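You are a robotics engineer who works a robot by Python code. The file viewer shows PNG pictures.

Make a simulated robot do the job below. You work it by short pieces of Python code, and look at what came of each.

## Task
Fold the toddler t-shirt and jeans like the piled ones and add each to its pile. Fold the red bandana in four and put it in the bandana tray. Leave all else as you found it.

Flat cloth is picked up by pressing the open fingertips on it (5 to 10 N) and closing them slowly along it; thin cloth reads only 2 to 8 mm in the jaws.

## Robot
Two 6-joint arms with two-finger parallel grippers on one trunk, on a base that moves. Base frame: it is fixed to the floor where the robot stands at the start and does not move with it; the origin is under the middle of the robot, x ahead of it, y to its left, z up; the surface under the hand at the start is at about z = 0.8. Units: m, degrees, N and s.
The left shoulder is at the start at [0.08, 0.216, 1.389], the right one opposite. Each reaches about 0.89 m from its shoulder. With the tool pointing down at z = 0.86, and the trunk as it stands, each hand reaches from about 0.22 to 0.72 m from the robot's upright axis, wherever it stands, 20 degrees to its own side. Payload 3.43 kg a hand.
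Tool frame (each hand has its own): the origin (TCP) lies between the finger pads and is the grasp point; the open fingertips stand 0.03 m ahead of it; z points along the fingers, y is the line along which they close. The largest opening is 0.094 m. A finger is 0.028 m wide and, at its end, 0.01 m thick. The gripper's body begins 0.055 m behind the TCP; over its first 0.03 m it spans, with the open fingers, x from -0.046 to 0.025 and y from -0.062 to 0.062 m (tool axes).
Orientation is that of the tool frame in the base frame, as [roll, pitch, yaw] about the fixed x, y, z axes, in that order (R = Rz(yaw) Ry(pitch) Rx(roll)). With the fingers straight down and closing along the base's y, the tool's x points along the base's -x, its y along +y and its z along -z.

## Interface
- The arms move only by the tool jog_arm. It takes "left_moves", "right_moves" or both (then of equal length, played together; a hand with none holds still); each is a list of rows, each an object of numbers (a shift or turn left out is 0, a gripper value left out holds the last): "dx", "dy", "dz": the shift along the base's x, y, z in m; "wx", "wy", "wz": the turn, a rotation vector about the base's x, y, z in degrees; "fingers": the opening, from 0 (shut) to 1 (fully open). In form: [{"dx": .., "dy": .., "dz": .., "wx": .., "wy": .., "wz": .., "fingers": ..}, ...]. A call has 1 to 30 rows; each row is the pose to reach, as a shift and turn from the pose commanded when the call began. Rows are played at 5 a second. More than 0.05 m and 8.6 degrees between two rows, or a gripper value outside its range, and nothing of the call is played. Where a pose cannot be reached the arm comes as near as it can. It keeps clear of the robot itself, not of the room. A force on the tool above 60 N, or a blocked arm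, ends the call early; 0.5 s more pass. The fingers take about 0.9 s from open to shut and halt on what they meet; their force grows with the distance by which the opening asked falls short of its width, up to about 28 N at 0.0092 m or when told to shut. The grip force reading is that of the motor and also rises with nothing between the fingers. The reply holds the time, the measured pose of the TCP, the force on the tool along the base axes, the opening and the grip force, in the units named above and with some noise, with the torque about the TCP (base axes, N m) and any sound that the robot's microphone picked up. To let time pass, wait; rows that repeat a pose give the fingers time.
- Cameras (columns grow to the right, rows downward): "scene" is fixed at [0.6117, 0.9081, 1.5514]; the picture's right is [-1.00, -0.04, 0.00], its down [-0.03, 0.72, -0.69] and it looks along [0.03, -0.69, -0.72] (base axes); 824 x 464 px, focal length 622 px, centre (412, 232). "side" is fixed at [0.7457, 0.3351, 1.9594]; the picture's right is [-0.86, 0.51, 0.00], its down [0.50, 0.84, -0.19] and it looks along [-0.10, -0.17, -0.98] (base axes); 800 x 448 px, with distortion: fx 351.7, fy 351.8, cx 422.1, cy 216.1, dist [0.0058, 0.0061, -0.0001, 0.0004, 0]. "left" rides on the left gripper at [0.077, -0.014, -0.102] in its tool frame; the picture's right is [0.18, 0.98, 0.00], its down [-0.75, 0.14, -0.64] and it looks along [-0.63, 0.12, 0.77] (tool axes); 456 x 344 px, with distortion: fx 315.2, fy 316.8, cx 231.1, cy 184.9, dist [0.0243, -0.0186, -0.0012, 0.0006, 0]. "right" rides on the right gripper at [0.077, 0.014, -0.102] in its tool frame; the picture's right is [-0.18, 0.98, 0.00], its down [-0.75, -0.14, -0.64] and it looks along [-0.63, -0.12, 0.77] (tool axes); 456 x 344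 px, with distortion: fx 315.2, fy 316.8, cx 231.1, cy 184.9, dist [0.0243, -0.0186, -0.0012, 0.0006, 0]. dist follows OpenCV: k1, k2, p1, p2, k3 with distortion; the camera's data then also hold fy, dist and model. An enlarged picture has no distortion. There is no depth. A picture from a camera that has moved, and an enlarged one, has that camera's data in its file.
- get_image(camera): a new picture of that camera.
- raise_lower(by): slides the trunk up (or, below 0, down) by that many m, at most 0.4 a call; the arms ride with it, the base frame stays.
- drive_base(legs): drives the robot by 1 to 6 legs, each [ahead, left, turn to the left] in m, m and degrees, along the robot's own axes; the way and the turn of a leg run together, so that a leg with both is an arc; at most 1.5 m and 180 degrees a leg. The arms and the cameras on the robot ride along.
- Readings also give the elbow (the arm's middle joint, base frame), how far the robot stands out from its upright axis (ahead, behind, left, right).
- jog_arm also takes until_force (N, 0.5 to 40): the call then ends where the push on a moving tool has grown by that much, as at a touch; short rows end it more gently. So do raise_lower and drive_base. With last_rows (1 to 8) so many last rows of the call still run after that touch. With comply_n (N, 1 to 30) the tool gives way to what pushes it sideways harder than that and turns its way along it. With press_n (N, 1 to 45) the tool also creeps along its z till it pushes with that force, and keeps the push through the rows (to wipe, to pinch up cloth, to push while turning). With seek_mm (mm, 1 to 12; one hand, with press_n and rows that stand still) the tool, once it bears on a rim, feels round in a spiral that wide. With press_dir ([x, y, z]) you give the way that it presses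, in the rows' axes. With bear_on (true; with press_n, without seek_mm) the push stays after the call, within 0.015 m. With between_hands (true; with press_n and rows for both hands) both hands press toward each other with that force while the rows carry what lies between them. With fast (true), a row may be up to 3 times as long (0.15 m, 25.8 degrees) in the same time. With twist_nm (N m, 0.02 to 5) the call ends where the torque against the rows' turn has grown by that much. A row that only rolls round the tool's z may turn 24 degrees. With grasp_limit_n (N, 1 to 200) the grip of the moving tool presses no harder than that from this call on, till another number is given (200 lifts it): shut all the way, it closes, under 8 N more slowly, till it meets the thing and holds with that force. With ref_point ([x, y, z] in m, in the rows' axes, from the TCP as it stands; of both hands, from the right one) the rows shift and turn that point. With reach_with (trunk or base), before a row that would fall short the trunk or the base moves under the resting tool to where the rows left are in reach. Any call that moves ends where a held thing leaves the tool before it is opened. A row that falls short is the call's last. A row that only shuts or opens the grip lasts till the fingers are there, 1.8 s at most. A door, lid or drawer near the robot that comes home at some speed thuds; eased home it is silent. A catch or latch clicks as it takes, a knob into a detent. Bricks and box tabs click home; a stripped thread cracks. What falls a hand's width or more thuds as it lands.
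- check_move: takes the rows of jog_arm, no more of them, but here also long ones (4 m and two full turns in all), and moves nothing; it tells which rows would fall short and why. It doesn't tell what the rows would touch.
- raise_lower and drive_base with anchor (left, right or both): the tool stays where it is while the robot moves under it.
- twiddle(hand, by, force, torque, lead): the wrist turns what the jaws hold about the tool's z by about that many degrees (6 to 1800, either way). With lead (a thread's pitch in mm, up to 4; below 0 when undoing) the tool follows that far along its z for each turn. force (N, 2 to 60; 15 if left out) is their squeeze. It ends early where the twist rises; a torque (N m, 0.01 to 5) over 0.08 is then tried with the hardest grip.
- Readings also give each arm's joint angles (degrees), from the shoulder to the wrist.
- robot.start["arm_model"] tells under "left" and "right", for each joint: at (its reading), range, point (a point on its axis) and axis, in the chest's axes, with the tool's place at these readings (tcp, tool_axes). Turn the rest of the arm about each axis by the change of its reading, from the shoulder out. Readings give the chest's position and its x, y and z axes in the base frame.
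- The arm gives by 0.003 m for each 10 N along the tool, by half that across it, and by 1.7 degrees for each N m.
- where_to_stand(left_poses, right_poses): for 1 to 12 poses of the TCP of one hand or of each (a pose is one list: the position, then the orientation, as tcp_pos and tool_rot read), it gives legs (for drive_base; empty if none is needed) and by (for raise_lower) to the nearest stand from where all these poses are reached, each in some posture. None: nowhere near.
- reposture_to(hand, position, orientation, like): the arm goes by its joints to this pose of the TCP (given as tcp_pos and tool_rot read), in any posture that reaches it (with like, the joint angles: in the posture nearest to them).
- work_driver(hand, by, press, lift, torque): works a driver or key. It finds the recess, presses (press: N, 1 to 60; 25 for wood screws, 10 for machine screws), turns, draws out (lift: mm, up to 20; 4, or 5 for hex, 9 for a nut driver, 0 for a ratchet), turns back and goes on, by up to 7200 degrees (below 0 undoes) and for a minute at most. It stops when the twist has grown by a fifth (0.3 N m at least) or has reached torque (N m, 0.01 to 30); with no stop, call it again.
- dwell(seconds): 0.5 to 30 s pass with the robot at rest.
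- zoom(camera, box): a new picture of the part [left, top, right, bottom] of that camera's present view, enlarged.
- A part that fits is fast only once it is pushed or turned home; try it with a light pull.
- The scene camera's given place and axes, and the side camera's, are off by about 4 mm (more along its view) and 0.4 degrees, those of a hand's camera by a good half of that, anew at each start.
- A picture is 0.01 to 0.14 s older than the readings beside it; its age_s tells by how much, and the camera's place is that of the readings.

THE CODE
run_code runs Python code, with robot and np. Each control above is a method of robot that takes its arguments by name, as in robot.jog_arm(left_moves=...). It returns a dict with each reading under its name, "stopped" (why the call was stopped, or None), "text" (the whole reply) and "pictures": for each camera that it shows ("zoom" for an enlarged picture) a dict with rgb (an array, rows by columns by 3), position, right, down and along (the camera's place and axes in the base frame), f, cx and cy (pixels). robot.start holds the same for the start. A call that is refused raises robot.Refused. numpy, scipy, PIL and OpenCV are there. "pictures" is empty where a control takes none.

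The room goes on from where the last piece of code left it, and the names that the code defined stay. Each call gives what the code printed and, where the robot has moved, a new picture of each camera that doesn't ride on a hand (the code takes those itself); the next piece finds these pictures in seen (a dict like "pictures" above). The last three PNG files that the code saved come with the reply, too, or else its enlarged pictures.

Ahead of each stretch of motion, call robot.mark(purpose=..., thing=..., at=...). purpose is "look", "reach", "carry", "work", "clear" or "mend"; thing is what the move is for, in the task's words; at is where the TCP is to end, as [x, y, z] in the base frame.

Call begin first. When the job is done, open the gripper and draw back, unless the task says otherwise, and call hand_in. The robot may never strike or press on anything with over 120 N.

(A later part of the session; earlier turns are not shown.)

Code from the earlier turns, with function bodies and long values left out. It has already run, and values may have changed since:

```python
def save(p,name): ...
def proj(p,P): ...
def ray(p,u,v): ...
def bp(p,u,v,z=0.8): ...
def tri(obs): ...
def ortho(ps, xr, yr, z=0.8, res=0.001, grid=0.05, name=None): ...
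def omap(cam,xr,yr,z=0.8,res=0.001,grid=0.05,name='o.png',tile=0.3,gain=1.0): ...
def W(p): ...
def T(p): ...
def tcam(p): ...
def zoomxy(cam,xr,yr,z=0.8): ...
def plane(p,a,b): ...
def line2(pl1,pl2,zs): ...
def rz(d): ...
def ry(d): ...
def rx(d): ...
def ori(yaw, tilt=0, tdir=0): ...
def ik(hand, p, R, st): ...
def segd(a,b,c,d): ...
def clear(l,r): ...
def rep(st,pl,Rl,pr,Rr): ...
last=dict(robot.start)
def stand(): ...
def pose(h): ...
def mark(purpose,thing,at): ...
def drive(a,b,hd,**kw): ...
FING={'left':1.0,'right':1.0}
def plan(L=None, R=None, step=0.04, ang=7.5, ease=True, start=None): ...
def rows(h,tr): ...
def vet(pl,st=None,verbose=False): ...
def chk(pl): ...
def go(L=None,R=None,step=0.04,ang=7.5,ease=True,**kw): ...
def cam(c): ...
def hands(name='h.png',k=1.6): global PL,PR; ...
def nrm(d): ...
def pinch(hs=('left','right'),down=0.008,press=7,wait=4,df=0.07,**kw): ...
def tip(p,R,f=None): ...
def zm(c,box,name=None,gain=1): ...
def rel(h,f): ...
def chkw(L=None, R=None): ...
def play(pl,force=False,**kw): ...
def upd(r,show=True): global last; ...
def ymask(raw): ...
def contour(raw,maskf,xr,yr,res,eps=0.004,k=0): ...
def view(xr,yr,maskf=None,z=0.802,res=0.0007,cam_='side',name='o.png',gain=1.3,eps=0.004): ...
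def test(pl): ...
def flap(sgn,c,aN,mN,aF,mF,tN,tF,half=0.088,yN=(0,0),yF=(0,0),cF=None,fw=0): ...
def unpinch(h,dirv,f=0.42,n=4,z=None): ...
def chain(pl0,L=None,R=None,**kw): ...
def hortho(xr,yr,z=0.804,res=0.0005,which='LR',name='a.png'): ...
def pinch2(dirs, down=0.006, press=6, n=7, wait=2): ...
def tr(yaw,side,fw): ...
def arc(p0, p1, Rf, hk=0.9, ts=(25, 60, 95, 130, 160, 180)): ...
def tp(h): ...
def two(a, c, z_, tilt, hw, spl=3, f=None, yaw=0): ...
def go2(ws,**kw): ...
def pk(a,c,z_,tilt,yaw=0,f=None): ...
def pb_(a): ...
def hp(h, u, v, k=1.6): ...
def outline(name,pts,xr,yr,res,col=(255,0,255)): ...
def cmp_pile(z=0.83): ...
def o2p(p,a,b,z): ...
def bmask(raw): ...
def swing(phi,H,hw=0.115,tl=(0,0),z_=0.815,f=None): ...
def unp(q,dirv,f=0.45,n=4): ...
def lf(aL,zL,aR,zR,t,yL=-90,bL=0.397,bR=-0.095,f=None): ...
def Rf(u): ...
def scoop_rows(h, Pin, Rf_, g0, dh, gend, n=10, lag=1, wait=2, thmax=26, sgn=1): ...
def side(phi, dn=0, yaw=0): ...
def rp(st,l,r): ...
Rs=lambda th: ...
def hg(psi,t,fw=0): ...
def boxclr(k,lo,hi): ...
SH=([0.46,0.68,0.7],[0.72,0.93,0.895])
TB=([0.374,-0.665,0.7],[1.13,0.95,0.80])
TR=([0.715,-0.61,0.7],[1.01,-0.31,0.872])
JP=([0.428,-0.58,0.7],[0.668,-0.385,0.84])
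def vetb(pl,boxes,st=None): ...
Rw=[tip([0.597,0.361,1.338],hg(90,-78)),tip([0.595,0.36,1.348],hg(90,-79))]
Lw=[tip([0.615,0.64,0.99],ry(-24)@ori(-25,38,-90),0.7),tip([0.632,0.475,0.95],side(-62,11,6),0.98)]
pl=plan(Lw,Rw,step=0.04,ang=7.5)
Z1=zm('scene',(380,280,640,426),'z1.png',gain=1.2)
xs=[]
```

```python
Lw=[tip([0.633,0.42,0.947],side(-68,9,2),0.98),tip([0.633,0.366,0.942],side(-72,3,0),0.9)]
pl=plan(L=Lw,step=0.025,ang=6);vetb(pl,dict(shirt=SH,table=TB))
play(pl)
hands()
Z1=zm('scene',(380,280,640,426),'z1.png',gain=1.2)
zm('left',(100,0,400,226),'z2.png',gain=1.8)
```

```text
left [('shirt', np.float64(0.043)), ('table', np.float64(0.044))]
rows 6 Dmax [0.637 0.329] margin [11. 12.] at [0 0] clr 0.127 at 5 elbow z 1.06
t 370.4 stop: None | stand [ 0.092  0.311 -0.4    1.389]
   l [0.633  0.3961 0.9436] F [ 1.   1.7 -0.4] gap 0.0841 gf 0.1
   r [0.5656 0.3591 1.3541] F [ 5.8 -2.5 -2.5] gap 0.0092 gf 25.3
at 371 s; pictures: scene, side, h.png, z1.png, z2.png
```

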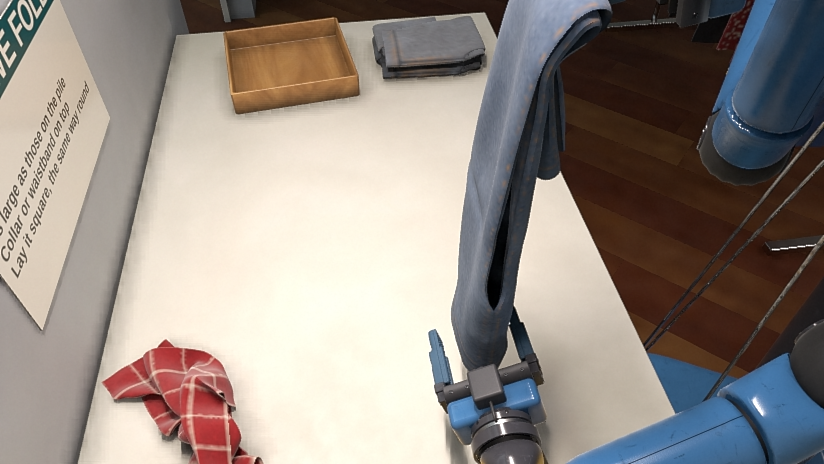

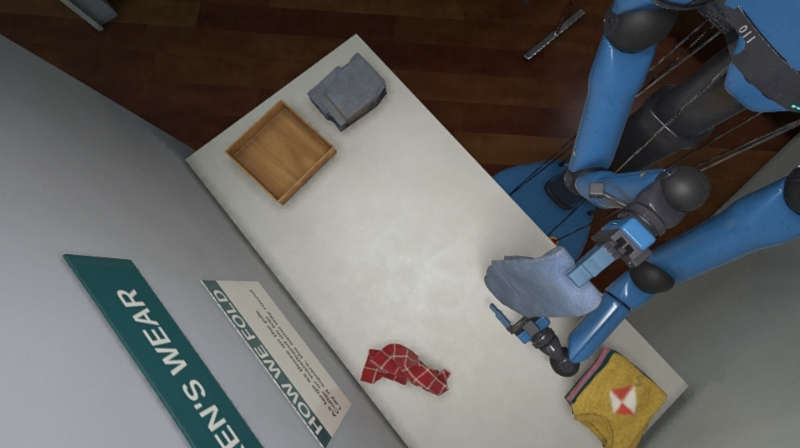

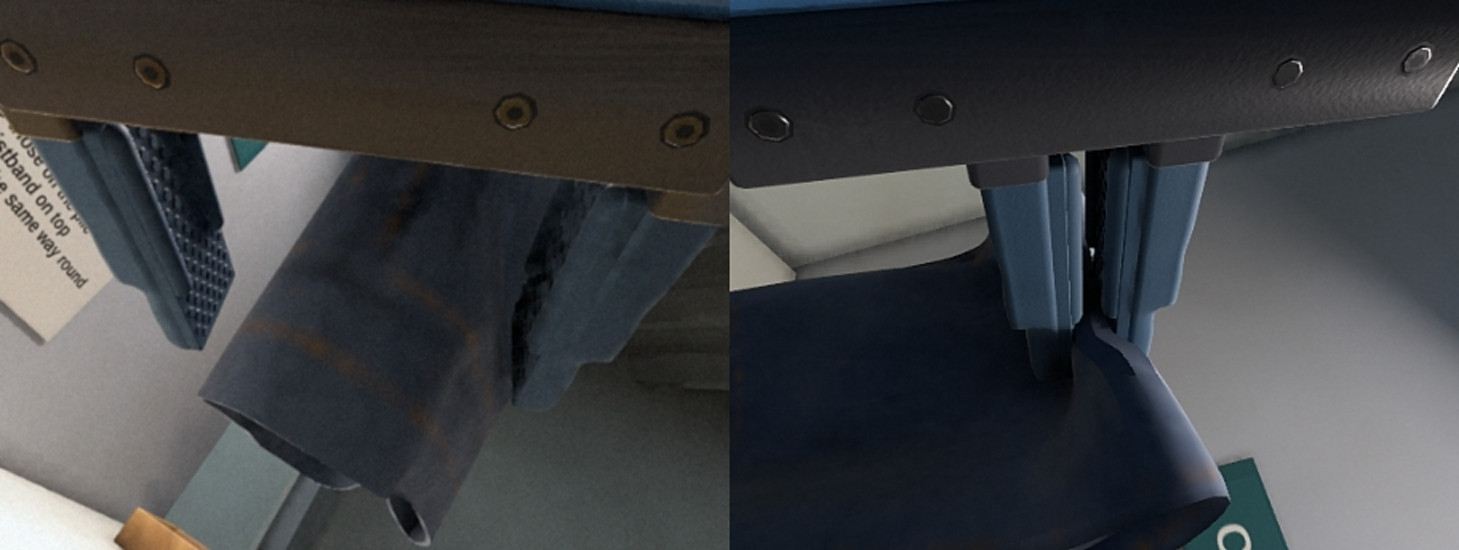

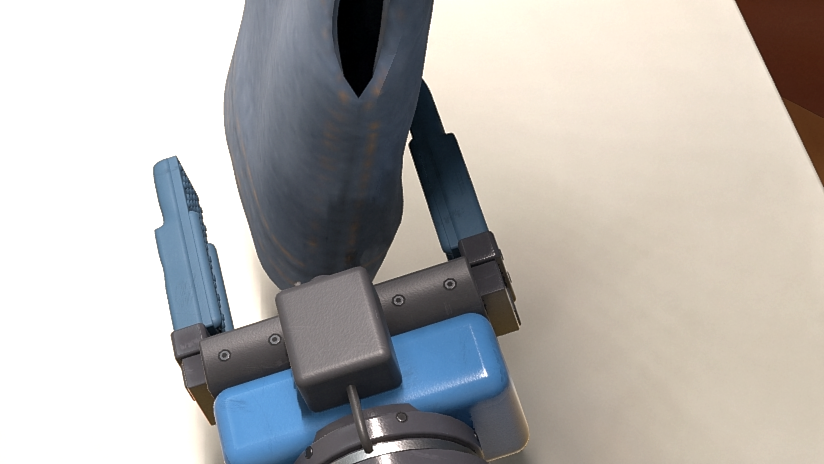

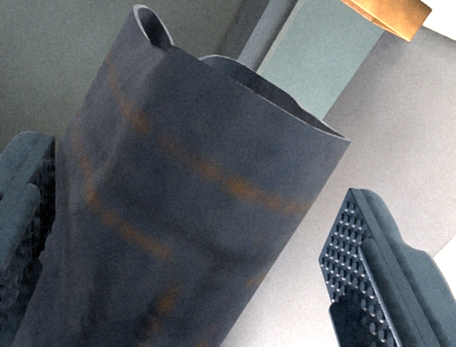

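```python
pL,RL=pose('left')
mark('work','jeans waistband (clamp)',pL)
o=[(pL+[0.0005*i,0,0.0006*i],side(-72-1.0*i,3,0),0.9*(1-i/5)) for i in range(1,6)];o.append(o[-1]);o.append(o[-1])
r=upd(robot.jog_arm(left_moves=rows('left',o)));FING['left']=0.0
hands()
st=stand();stp=(0.12,-0.50,0,1.389);sh=np.array([st[0]-stp[0],st[1]-stp[1],0])
ws=[(tip([0.56,0.366,0.965],side(-50,3,-1)),tip([0.63,0.345,1.31],hg(90,-66))),
    (tip([0.46,0.362,1.02],side(-5,1,-3)),tip([0.66,0.325,1.20],hg(90,-36))),
    (tip([0.385,0.358,1.09],side(40,-1,-2)),tip([0.655,0.313,1.07],hg(89,-14))),
    (tip(np.array([0.365,-0.457,1.13])+sh,side(60,-2,0)),tip(np.array([0.66,-0.503,0.99])+sh,hg(88.5,-2)))]
pl=plan([w[0] for w in ws],[w[1] for w in ws],step=0.035,ang=7);vet(pl,verbose=True);print(test(pl))
print([round(float(np.linalg.norm((a[0]+0.03*a[1][:,2])-(b[0]+0.03*b[1][:,2]))),3) for a,b in zip(pl['left'],pl['right'])])
```

```text
t 374.3 stop: None | stand [ 0.092  0.31  -0.4    1.389]
   l [0.6357 0.3961 0.9466] F [1.1 2.  1.9] gap 0.0105 gf 23.9
   r [0.5658 0.3588 1.3539] F [ 5.6 -2.3 -3. ] gap 0.0092 gf 24.9
0 [ 10.  19.  59.  85. -99. -86.] [-53.  31. 135. -51. -94. -79.] [ 0.629  0.331 16.062 11.978  0.134  1.06 ]
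1 [  10.   16.   66.   85. -100.  -76.] [-51.  32. 134. -49. -97. -79.] [ 0.612  0.336 15.235 12.99   0.147  1.05 ]
2 [  11.   12.   72.   86. -101.  -67.] [-49.  33. 133. -46. -99. -79.] [ 0.596  0.342 14.441 14.108  0.159  1.042]
3 [  11.    9.   77.   86. -101.  -58.] [ -47.   34.  132.  -43. -102.  -79.] [ 0.58   0.348 13.677 13.002  0.172  1.036]
4 [  12.    6.   81.   86. -102.  -50.] [ -45.   34.  130.  -41. -105.  -79.] [ 0.565  0.355 12.837  9.827  0.181  1.032]
5 [  12.    3.   86.   87. -103.  -41.] [ -43.   35.  128.  -38. -109.  -79.] [ 0.55   0.364 11.959  6.38   0.184  1.029]
6 [  12.    1.   90.   88. -104.  -33.] [ -41.   36.  126.  -35. -112.  -78.] [ 0.535  0.375 11.152  3.393  0.166  1.027]
7 [  13.   -1.   94.   88. -105.  -24.] [ -39.   36.  124.  -31. -114.  -77.] [ 0.52   0.386 10.416  0.796  0.151  1.026]
8 [  13.   -4.   97.   89. -105.  -16.] [ -37.   37.  122.  -28. -116.  -76.] [ 0.506  0.397  9.748 -1.499  0.137  1.025]
9 [  13.   -6.  101.   90. -106.   -7.] [ -35.   37.  119.  -25. -119.  -75.] [ 0.491  0.409  9.145 -3.59   0.125  1.025]
10 [  14.   -8.  104.   91. -106.    1.] [ -34.   37.  117.  -22. -121.  -74.] [ 0.477  0.42   8.595 -5.586  0.116  1.025]
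11 [  14.  -10.  108.   92. -107.   10.] [ -33.   36.  115.  -20. -121.  -73.] [ 0.463  0.429  8.253 -6.398  0.108  1.025]
12 [  15.  -11.  111.   93. -107.   18.] [ -32.   36.  113.  -18. -122.  -71.] [ 0.449  0.438  7.984 -6.978  0.102  1.026]
13 [  15.  -13.  114.   93. -107.   27.] [ -31.   35.  111.  -15. -122.  -70.] [ 0.436  0.448  7.769 -7.331  0.098  1.028]
14 [  16.  -15.  117.   94. -107.   35.] [ -30.   34.  109.  -13. -122.  -69.] [ 0.421  0.459  7.584 -7.436  0.095  1.029]
15 [  16.  -16.  120.   95. -108.   44.] [ -29.   34.  106.  -11. -122.  -68.] [ 0.406  0.47   7.397 -7.272  0.093  1.031]
16 [  17.  -18.  123.   96. -108.   52.] [ -28.   33.  103.   -9. -122.  -67.] [ 0.39   0.482  7.163 -6.813  0.092  1.033]
17 [  18.  -20.  127.   97. -108.   61.] [ -27.   32.  100.   -7. -121.  -66.] [ 0.373  0.496  6.945 -6.262  0.092  1.036]
18 [  19.  -23.  131.   98. -108.   69.] [ -26.   31.   97.   -4. -121.  -65.] [ 0.353  0.508  6.749 -5.795  0.094  1.041]
19 [  21.  -26.  135.   99. -109.   77.] [ -26.   30.   94.   -2. -120.  -64.] [ 0.331  0.521  6.314 -5.02   0.1    1.048]
20 [  21.  -28.  137.   99. -109.   81.] [ -26.   29.   92.   -1. -119.  -64.] [ 0.32   0.527  5.967 -4.481  0.105  1.051]
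rows 21 Dmax [0.629 0.527] margin [ 6. -7.] at [20 14] clr 0.092 at 17 elbow z 1.02
(False, "left hand would fall short: row 20, 21 (row 20: the arm would meet the robot's body; short by 0.004 m and 1.0 degrees; the last pose is in reach with the trunk moved by -0.5 m; with reach_with the robot looks for a place from which the rows are in reach)\nright hand would fall short: row 9, 10, 11, 12, 13, 14, 15, 16, 17, 18, 19, 20, 21 (row 9: joint 5 at its end (1 is at the shoulder); short by 0.006 m and 2.0 degrees; the last pose is in reach with the trunk moved by 0.05 m; with reach_with the robot looks for a place from which the rows are in reach)")
[0.399, 0.385, 0.372, 0.359, 0.345, 0.331, 0.317, 0.304, 0.292, 0.281, 0.272, 0.264, 0.259, 0.255, 0.255, 0.258, 0.267, 0.281, 0.297, 0.317, 0.33]
at 374 s; pictures: scene, side, h.png
```

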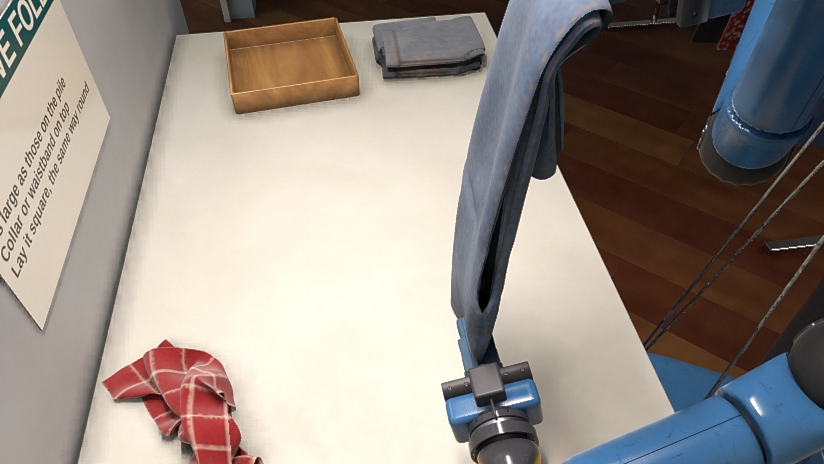

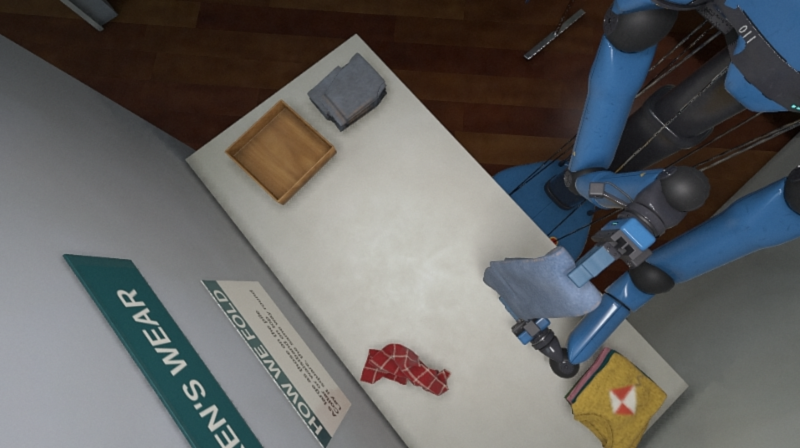

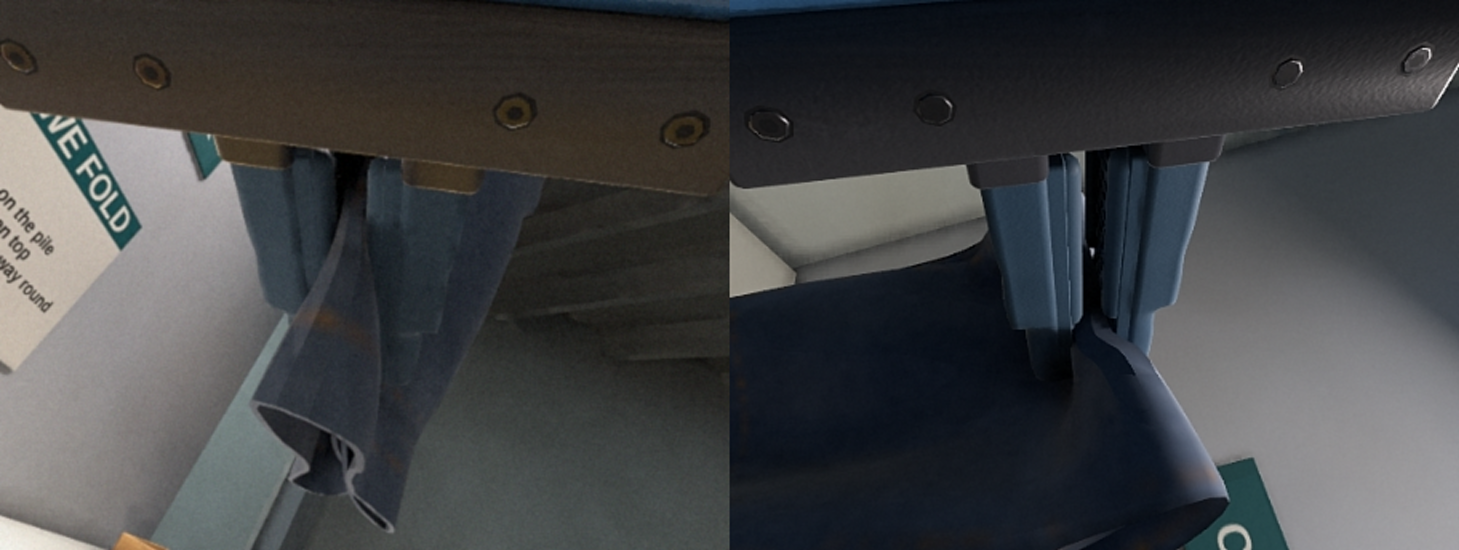

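```python
ws=[(tip([0.565,0.366,0.96],side(-50,3,-1)),tip([0.645,0.345,1.30],hg(90,-70))),
    (tip([0.47,0.362,1.00],side(-8,1,-3)),tip([0.70,0.325,1.18],hg(90,-46))),
    (tip([0.395,0.358,1.04],side(30,-1,-2)),tip([0.70,0.313,1.06],hg(89,-24))),
    (tip(np.array([0.385,-0.457,1.06])+sh,side(52,-2,0)),tip(np.array([0.70,-0.503,0.965])+sh,hg(88.5,-4)))]
pl=plan([w[0] for w in ws],[w[1] for w in ws],step=0.035,ang=7);vet(pl);ok,c=test(pl);print(c)
print([round(float(np.linalg.norm((a[0]+0.03*a[1][:,2])-(b[0]+0.03*b[1][:,2]))),3) for a,b in zip(pl['left'],pl['right'])])
if ok:
    mark('carry','jeans (to their pile)',[0.385,-0.43,1.06])
    play(pl);hands()
```

```text
rows 20 Dmax [0.63  0.563] margin [7. 4.] at [19 18] clr 0.106 at 17 elbow z 1.02
every row is in reach
[0.398, 0.383, 0.369, 0.356, 0.343, 0.331, 0.319, 0.31, 0.303, 0.297, 0.293, 0.291, 0.292, 0.295, 0.3, 0.307, 0.314, 0.32, 0.327, 0.332]
rows 20 Dmax [0.63  0.563] margin [7. 4.] at [19 18] clr 0.106 at 17 elbow z 1.02
t 378.7 stop: None | stand [ 0.092  0.31  -0.4    1.389]
   l [0.3559 0.3831 1.0587] F [1.8 1.8 0.7] gap 0.0104 gf 24.1
   r [0.6691 0.3073 0.995 ] F [1.9 0.4 1.7] gap 0.0088 gf 23.8
at 379 s; pictures: scene, side, h.png
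```

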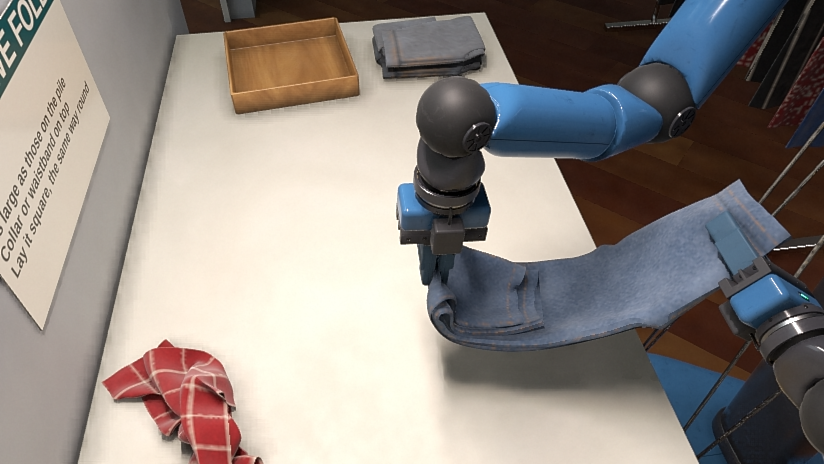

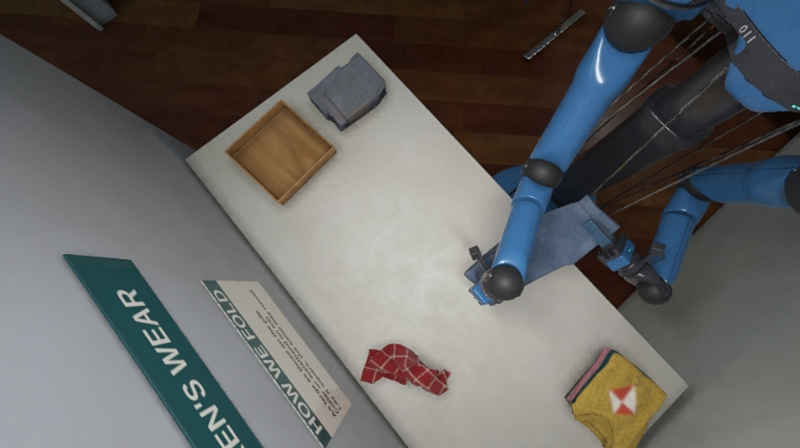

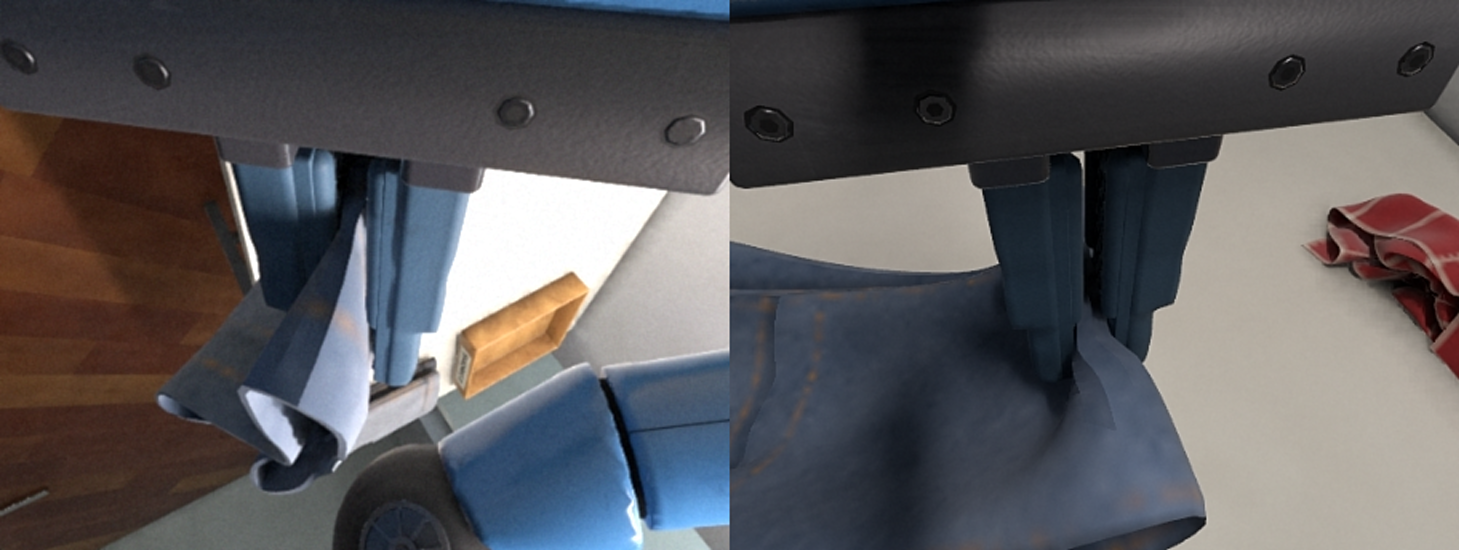

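```python
S=cam('scene');SD=cam('side')
d=ray(S,490,349);o=np.array(S['position'])
for b in (0.37,0.385,0.40): print('belly',(o+d*(b-o[1])/d[1]).round(3))
print('rack feet',bp(S,607,27,0.02).round(2),bp(S,680,22,0.02).round(2),bp(S,767,247,0.02).round(2),bp(SD,525,56,0.02).round(2),bp(SD,584,10,0.02).round(2),'white foot',bp(S,228,20,0.0).round(2))
print([l for l in last['text'].split('\n') if l.startswith(('stands out'))])
zm('scene',(560,0,824,148),'z1.png',gain=2.2);zm('side',(380,0,680,168),'z2.png',gain=2.5)
```

```text
belly [0.607 0.37  0.885]
belly [0.613 0.385 0.909]
belly [0.619 0.4   0.933]
rack feet [-0.59 -1.91  0.02] [-0.97 -1.91  0.02] [-0.6  -0.43  0.02] [-0.6  -0.44  0.02] [-1.1  -0.42  0.02] white foot [ 1.28 -2.29  0.  ]
['stands out: [0.62, 0.39, 0.37, 0.35]']
at 380 s; pictures: z1.png, z2.png
```

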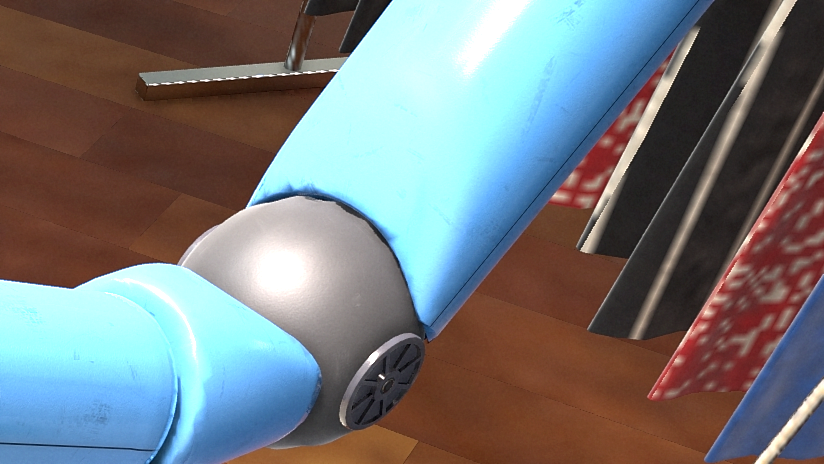

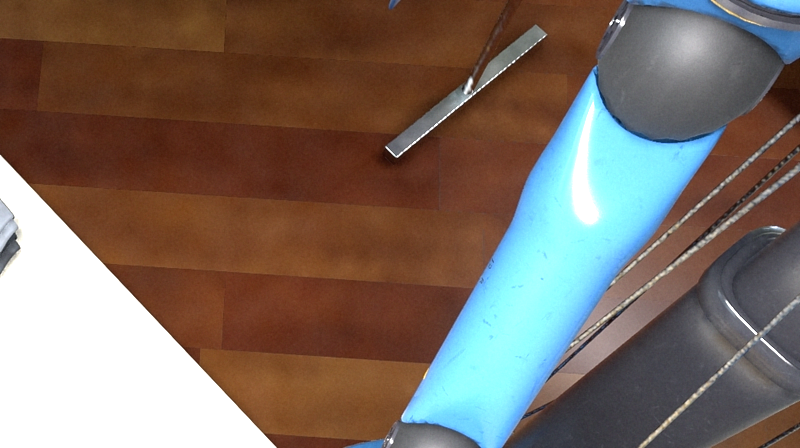

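```python
mark('carry','jeans (to their pile)',[0.385,-0.43,1.06])
drive(0.12,-0.50,0)
hands();print(tp('left'),tp('right'))
zm('scene',(300,0,560,146),'z1.png',gain=1.2)
zm('side',(240,0,480,134),'z2.png',gain=1.5)
```

```text
t 389.0 stop: stopped in leg 1: the robot was blocked (the scanner: something stands in the base's way); the commanded pose is now the measured one | stand [ 0.121 -0.481  0.3    1.389]
   l [ 0.3852 -0.4051  1.059 ] F [ 0.2  2.6 -0.1] gap 0.0104 gf 24.2
   r [ 0.6987 -0.4777  0.9958] F [-0.5  0.1 -0.1] gap 0.0088 gf 24.0
   ['stops so far: 1', "stopped in leg 1: the robot was blocked (the scanner: something stands in the base's way); the commanded pose is now the measured one"]
[ 0.38539217 -0.43507955  1.06003561] [ 0.70088359 -0.47786561  0.96587696]
at 389 s; pictures: scene, side, h.png, z1.png, z2.png
```

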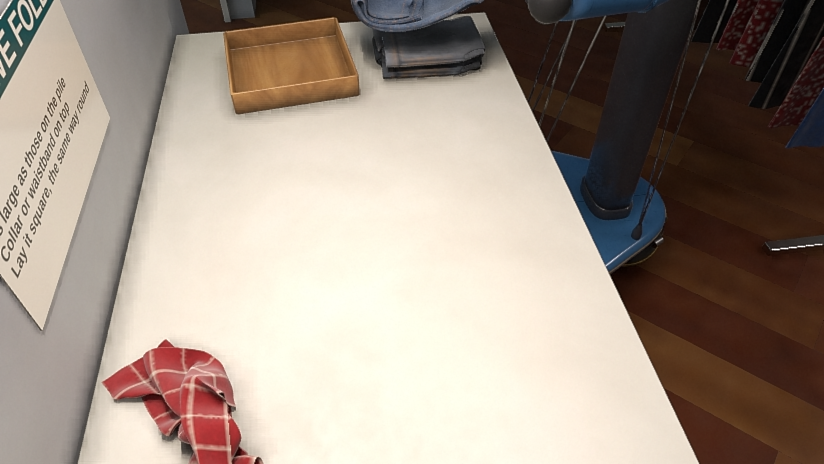

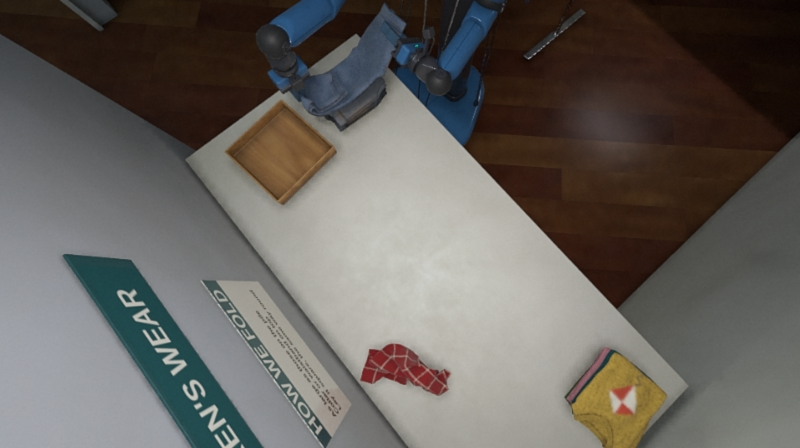

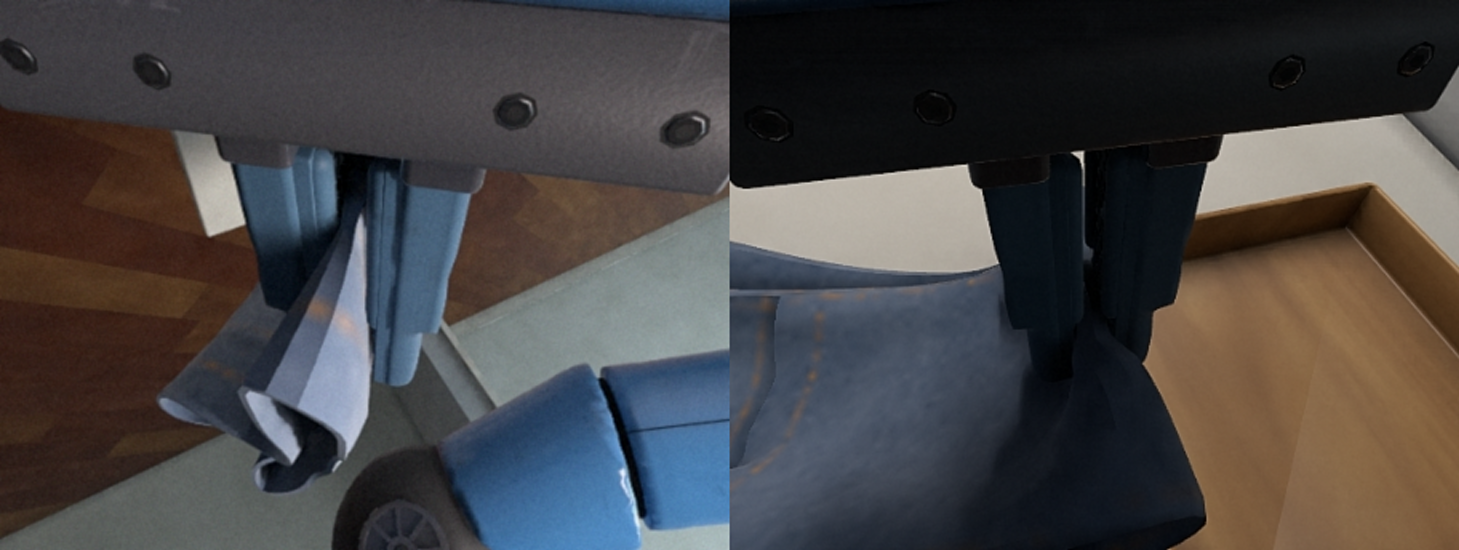

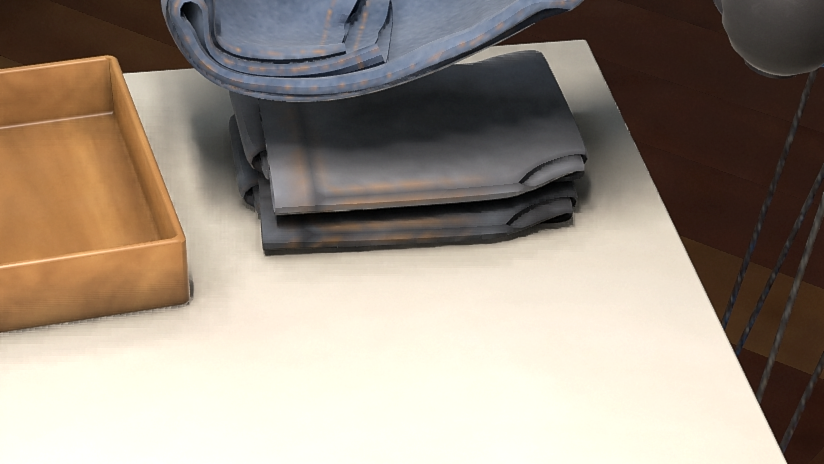

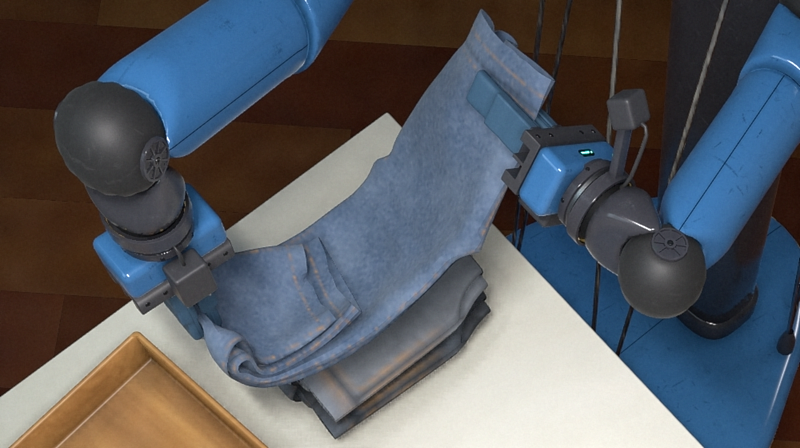

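```python
ws=[(tip([0.378,-0.455,1.085],side(54,-3,0)),tip([0.662,-0.502,0.935],hg(88.5,3))),
    (tip([0.378,-0.458,1.085],side(60,-3,0)),tip([0.645,-0.503,0.888],hg(88.5,11))),
    (tip([0.378,-0.458,1.06],side(64,-3,0)),tip([0.642,-0.503,0.868],hg(88.5,15)))]
pl=plan([w[0] for w in ws],[w[1] for w in ws],step=0.02,ang=5);vet(pl);vetb(pl,dict(tray=TR,pile=JP));ok,c=test(pl);print(c)
if ok:
    mark('carry','jeans (lay the middle third on the pile)',ws[-1][1][0])
    play(pl);hands()
    zm('scene',(320,0,520,113),'z1.png',gain=1.2)
    raw=view((0.36,0.76),(-0.68,-0.30),None,z=0.85,res=0.0006,cam_='side',gain=1.5)
```

```text
rows 8 Dmax [0.387 0.611] margin [8. 0.] at [0 2] clr 0.095 at 5 elbow z 1.05
left [('tray', np.float64(0.332)), ('pile', np.float64(0.179))]
right [('tray', np.float64(0.049)), ('pile', np.float64(0.018))]
every row is in reach
rows 8 Dmax [0.387 0.611] margin [8. 0.] at [0 2] clr 0.095 at 5 elbow z 1.05
t 391.3 stop: None | stand [ 0.121 -0.481  0.3    1.389]
   l [ 0.3775 -0.4282  1.0583] F [ 0.9  1.  -0.6] gap 0.0104 gf 24.2
   r [ 0.6507 -0.5029  0.9001] F [3.9 1.  6.5] gap 0.0083 gf 21.7
   ['stops so far: 1']
at 392 s; pictures: scene, side, h.png, z1.png, o.png
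```

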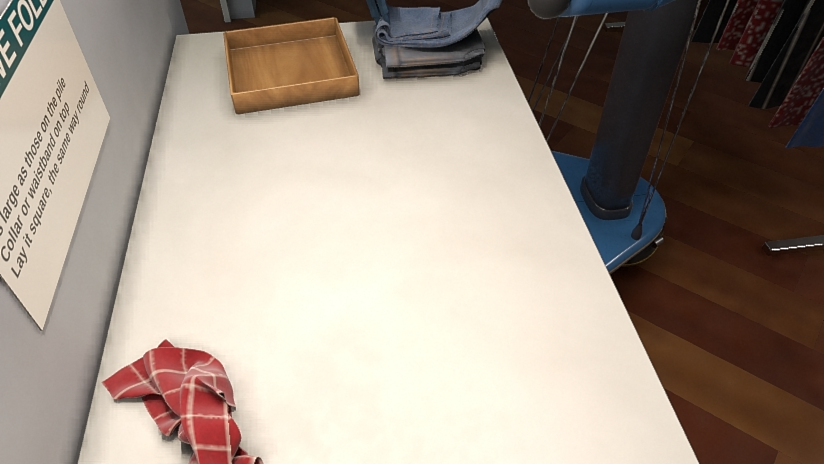

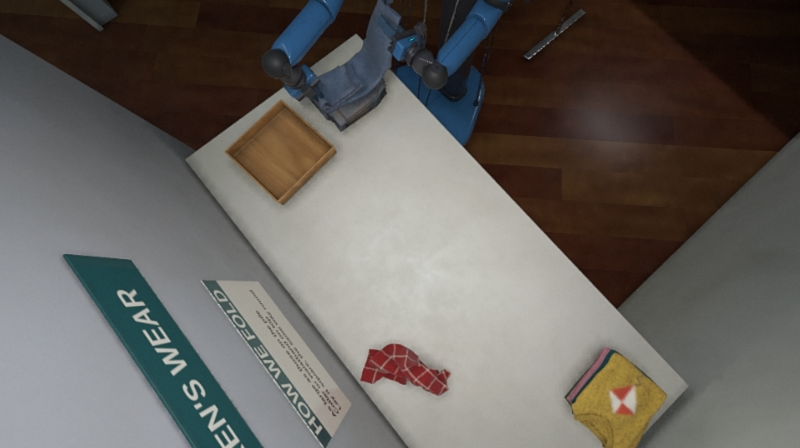

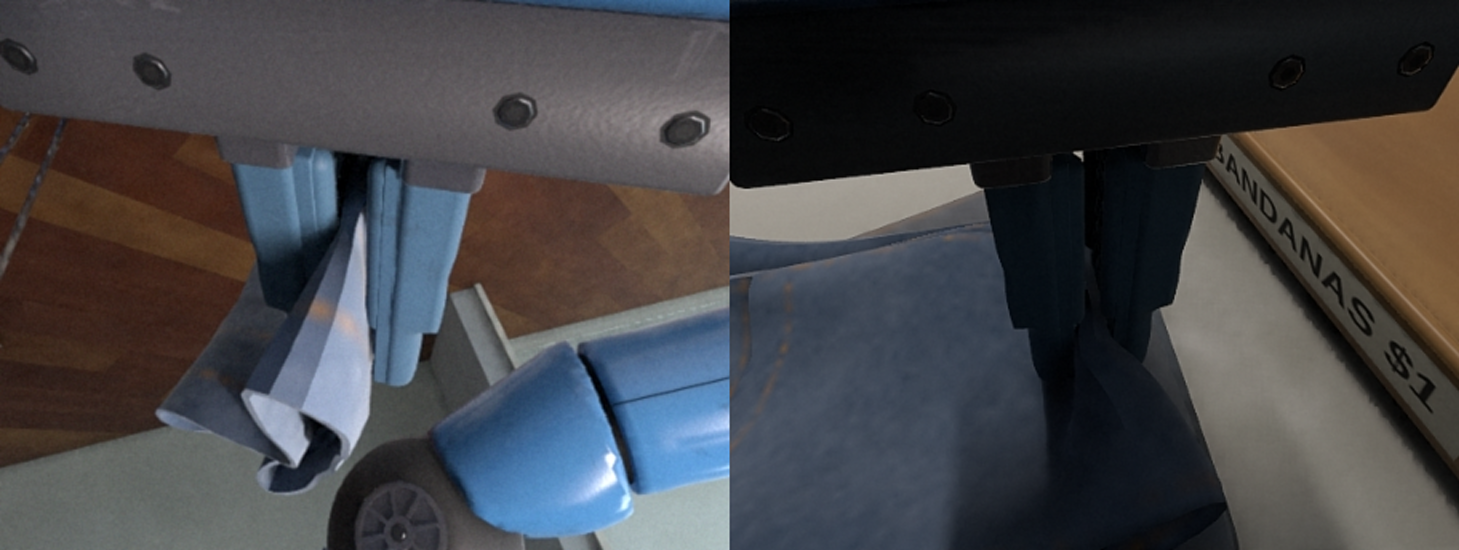

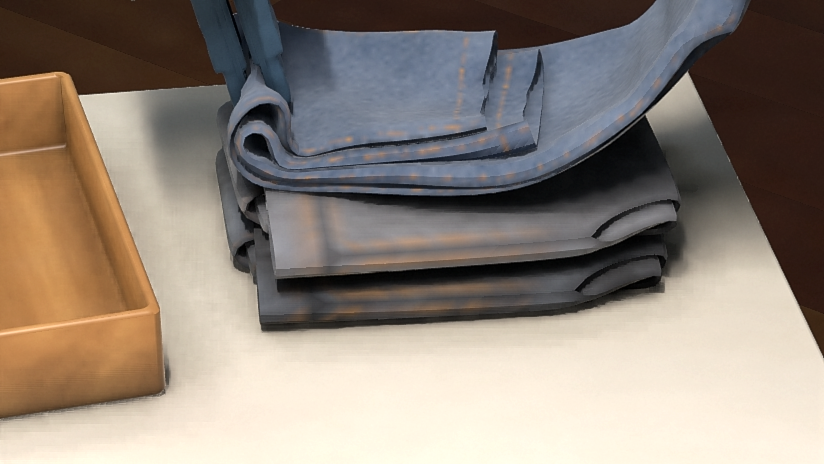

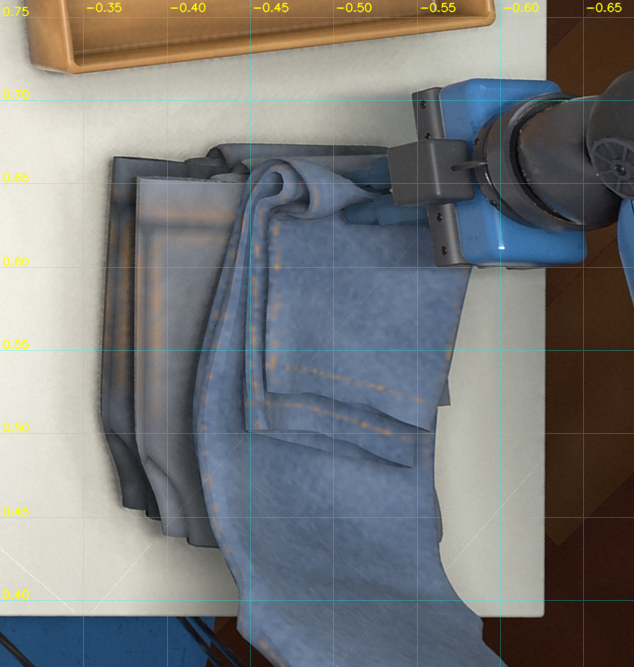

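```python
mark('clear','jeans (hem fold)',[0.60,-0.74,0.99])
Lh=tip([0.376,-0.458,1.062],side(66,-3,0))
ws=[(Lh,tip([0.633,-0.503,0.877],hg(88.5,18),0.0)),
    (Lh,tip([0.634,-0.503,0.877],hg(88.5,19),0.14)),
    (Lh,tip([0.648,-0.503,0.879],hg(88.5,18),0.45)),
    (Lh,tip([0.652,-0.503,0.888],hg(88.5,15),0.58)),
    (Lh,tip([0.652,-0.52,0.925],hg(88,6),0.58))]
pl=plan([w[0] for w in ws],[w[1] for w in ws],step=[0.008,0.003,0.005,0.006,0.025],ang=6,ease=False)
pl=chain(pl,[Lh,Lh],[tip([0.64,-0.62,0.96],hg(80,-10),0.5),tip([0.60,-0.76,0.965],hg(70,-18),0.5)],step=0.045,ang=8)
vet(pl);vetb(pl,dict(tray=TR,pile=JP));ok,c=test(pl);print(c)
if ok:
    play(pl);hands()
    zm('scene',(320,0,520,113),'z1.png',gain=1.2)
    raw=view((0.36,0.76),(-0.68,-0.30),None,z=0.855,res=0.0006,cam_='side',gain=1.5)
```

```text
rows 15 Dmax [0.385 0.622] margin [12. -2.] at [1 9] clr 0.099 at 0 elbow z 1.03
left [('tray', np.float64(0.333)), ('pile', np.float64(0.182))]
right [('tray', np.float64(0.045)), ('pile', np.float64(0.026))]
right hand would fall short: row 8, 9, 10 (row 8: joint 5 at its end (1 is at the shoulder); short by 0.007 m and 1.0 degrees; another posture of the arm reaches the last pose; with reach_with the robot looks for a place from which the rows are in reach)
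at 392 s; pictures: scene, side
```

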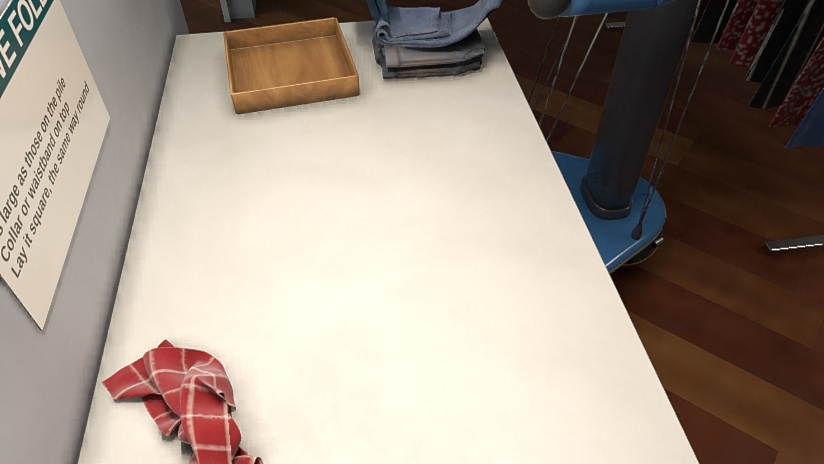

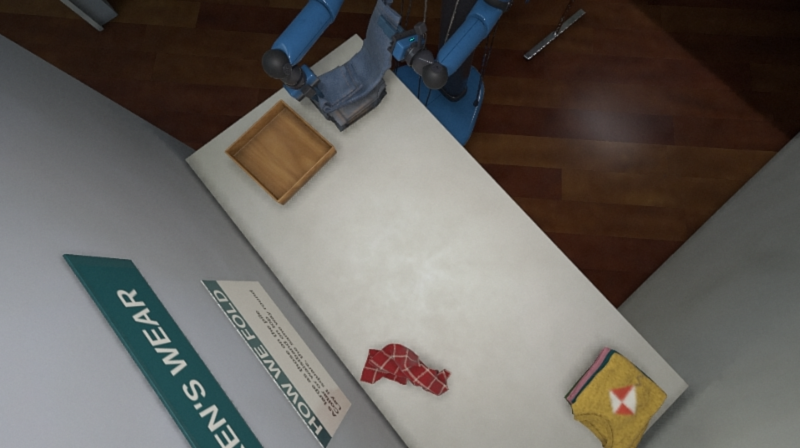

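```python
ws=[(Lh,tip([0.633,-0.503,0.877],hg(88.5,15),0.0)),
    (Lh,tip([0.634,-0.503,0.877],hg(88.5,15),0.14)),
    (Lh,tip([0.648,-0.503,0.879],hg(88.5,14),0.45)),
    (Lh,tip([0.652,-0.503,0.888],hg(88.5,11),0.58)),
    (Lh,tip([0.654,-0.515,0.925],hg(88,1),0.58))]
pl=plan([w[0] for w in ws],[w[1] for w in ws],step=[0.008,0.003,0.005,0.006,0.025],ang=6,ease=False)
vet(pl);ok,c=test(pl);print(c)
if ok:
    play(pl);hands()
    zm('scene',(320,0,520,113),'z1.png',gain=1.2)
    raw=view((0.36,0.76),(-0.68,-0.30),None,z=0.855,res=0.0006,cam_='side',gain=1.5)
```

```text
rows 8 Dmax [0.385 0.607] margin [12.  2.] at [1 7] clr 0.098 at 5 elbow z 1.05
every row is in reach
rows 8 Dmax [0.385 0.607] margin [12.  2.] at [1 7] clr 0.098 at 5 elbow z 1.05
t 394.4 stop: None | stand [ 0.122 -0.481  0.3    1.389]
   l [ 0.377  -0.4276  1.0606] F [ 0.8  1.9 -0.9] gap 0.0104 gf 24.5
   r [ 0.6532 -0.5159  0.9523] F [ 0.7  0.6 -1.1] gap 0.0552 gf 0.1
   ['stops so far: 1']
at 394 s; pictures: scene, side, h.png, z1.png, o.png
```

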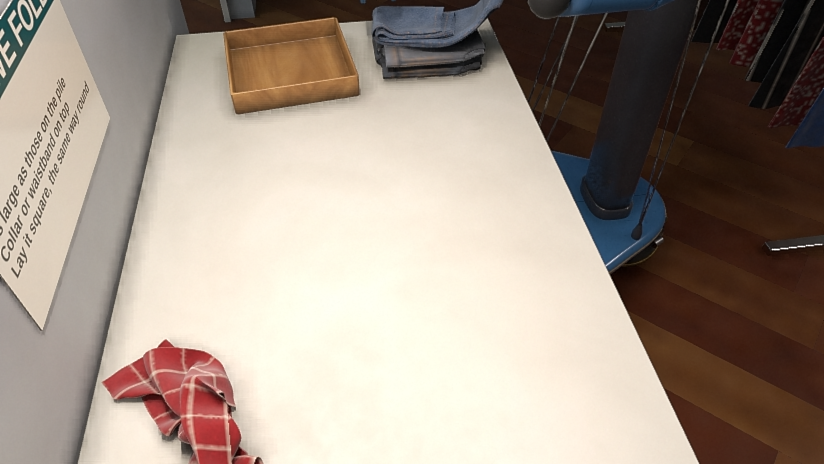

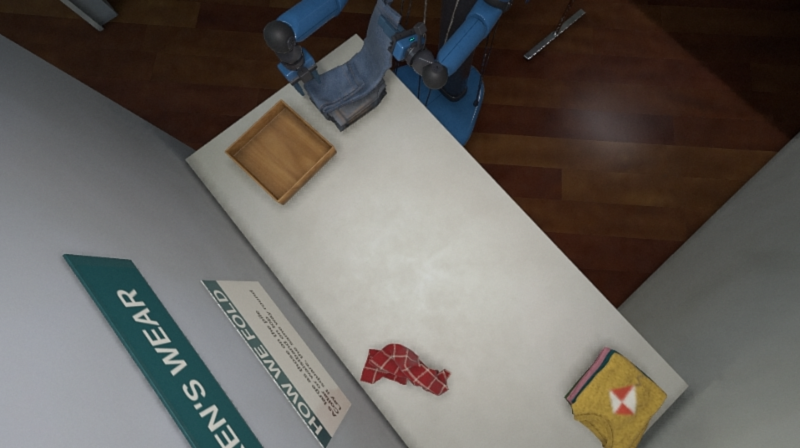

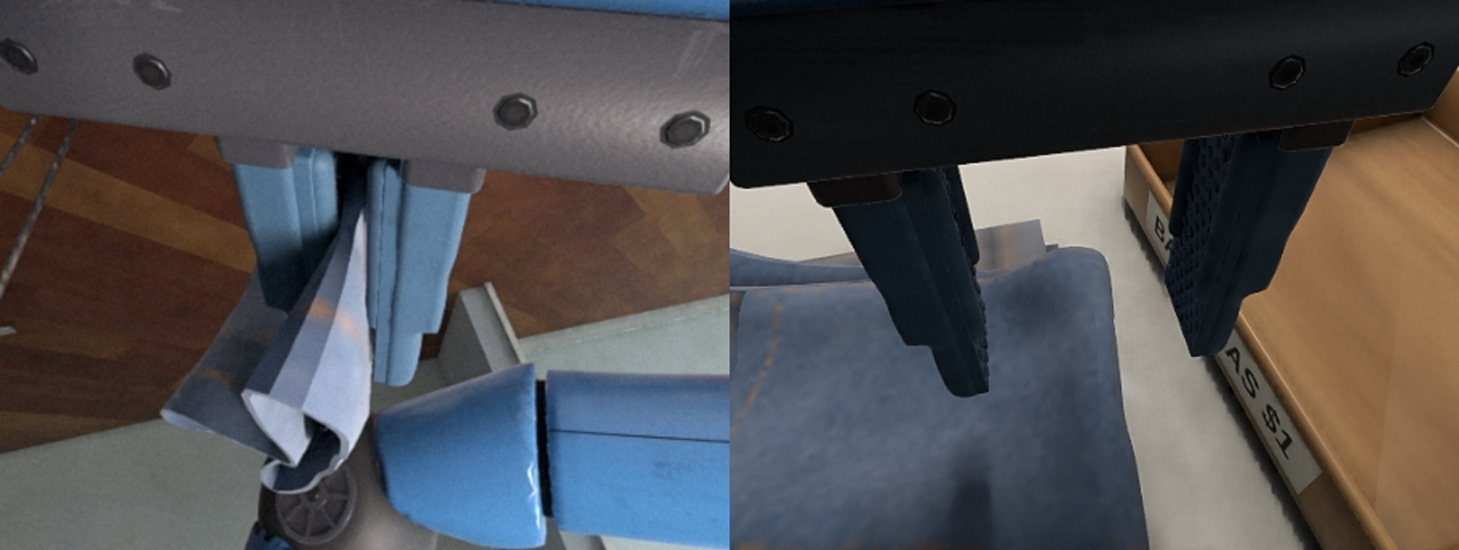

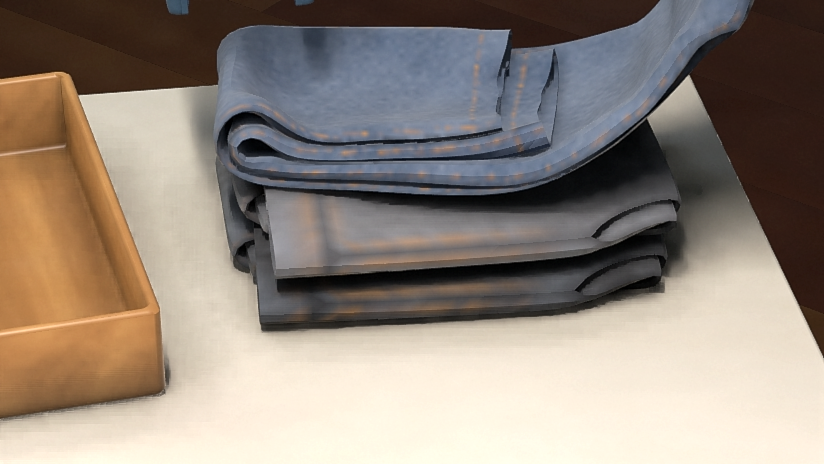

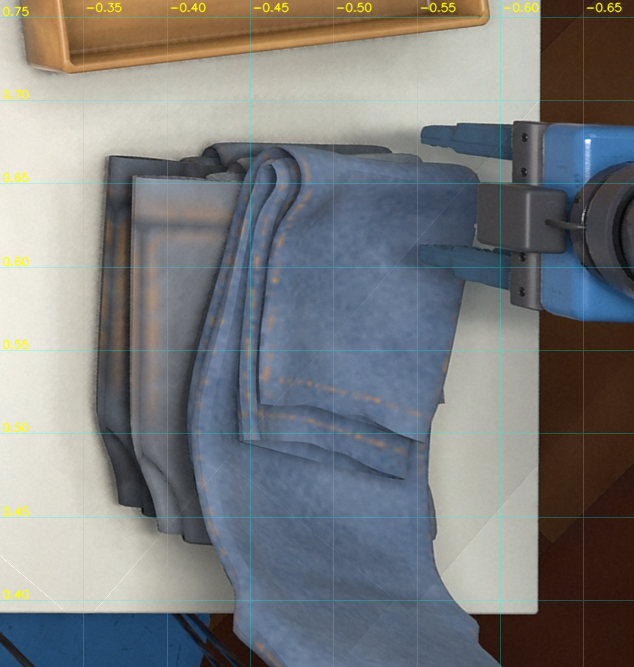

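```python
Z1=zm('scene',(320,0,520,113),'z1.png',gain=1.2);Z2=zm('side',(285,65,405,132),'z2.png',gain=1.6)
```

```text
at 394 s; pictures: z1.png, z2.png
```

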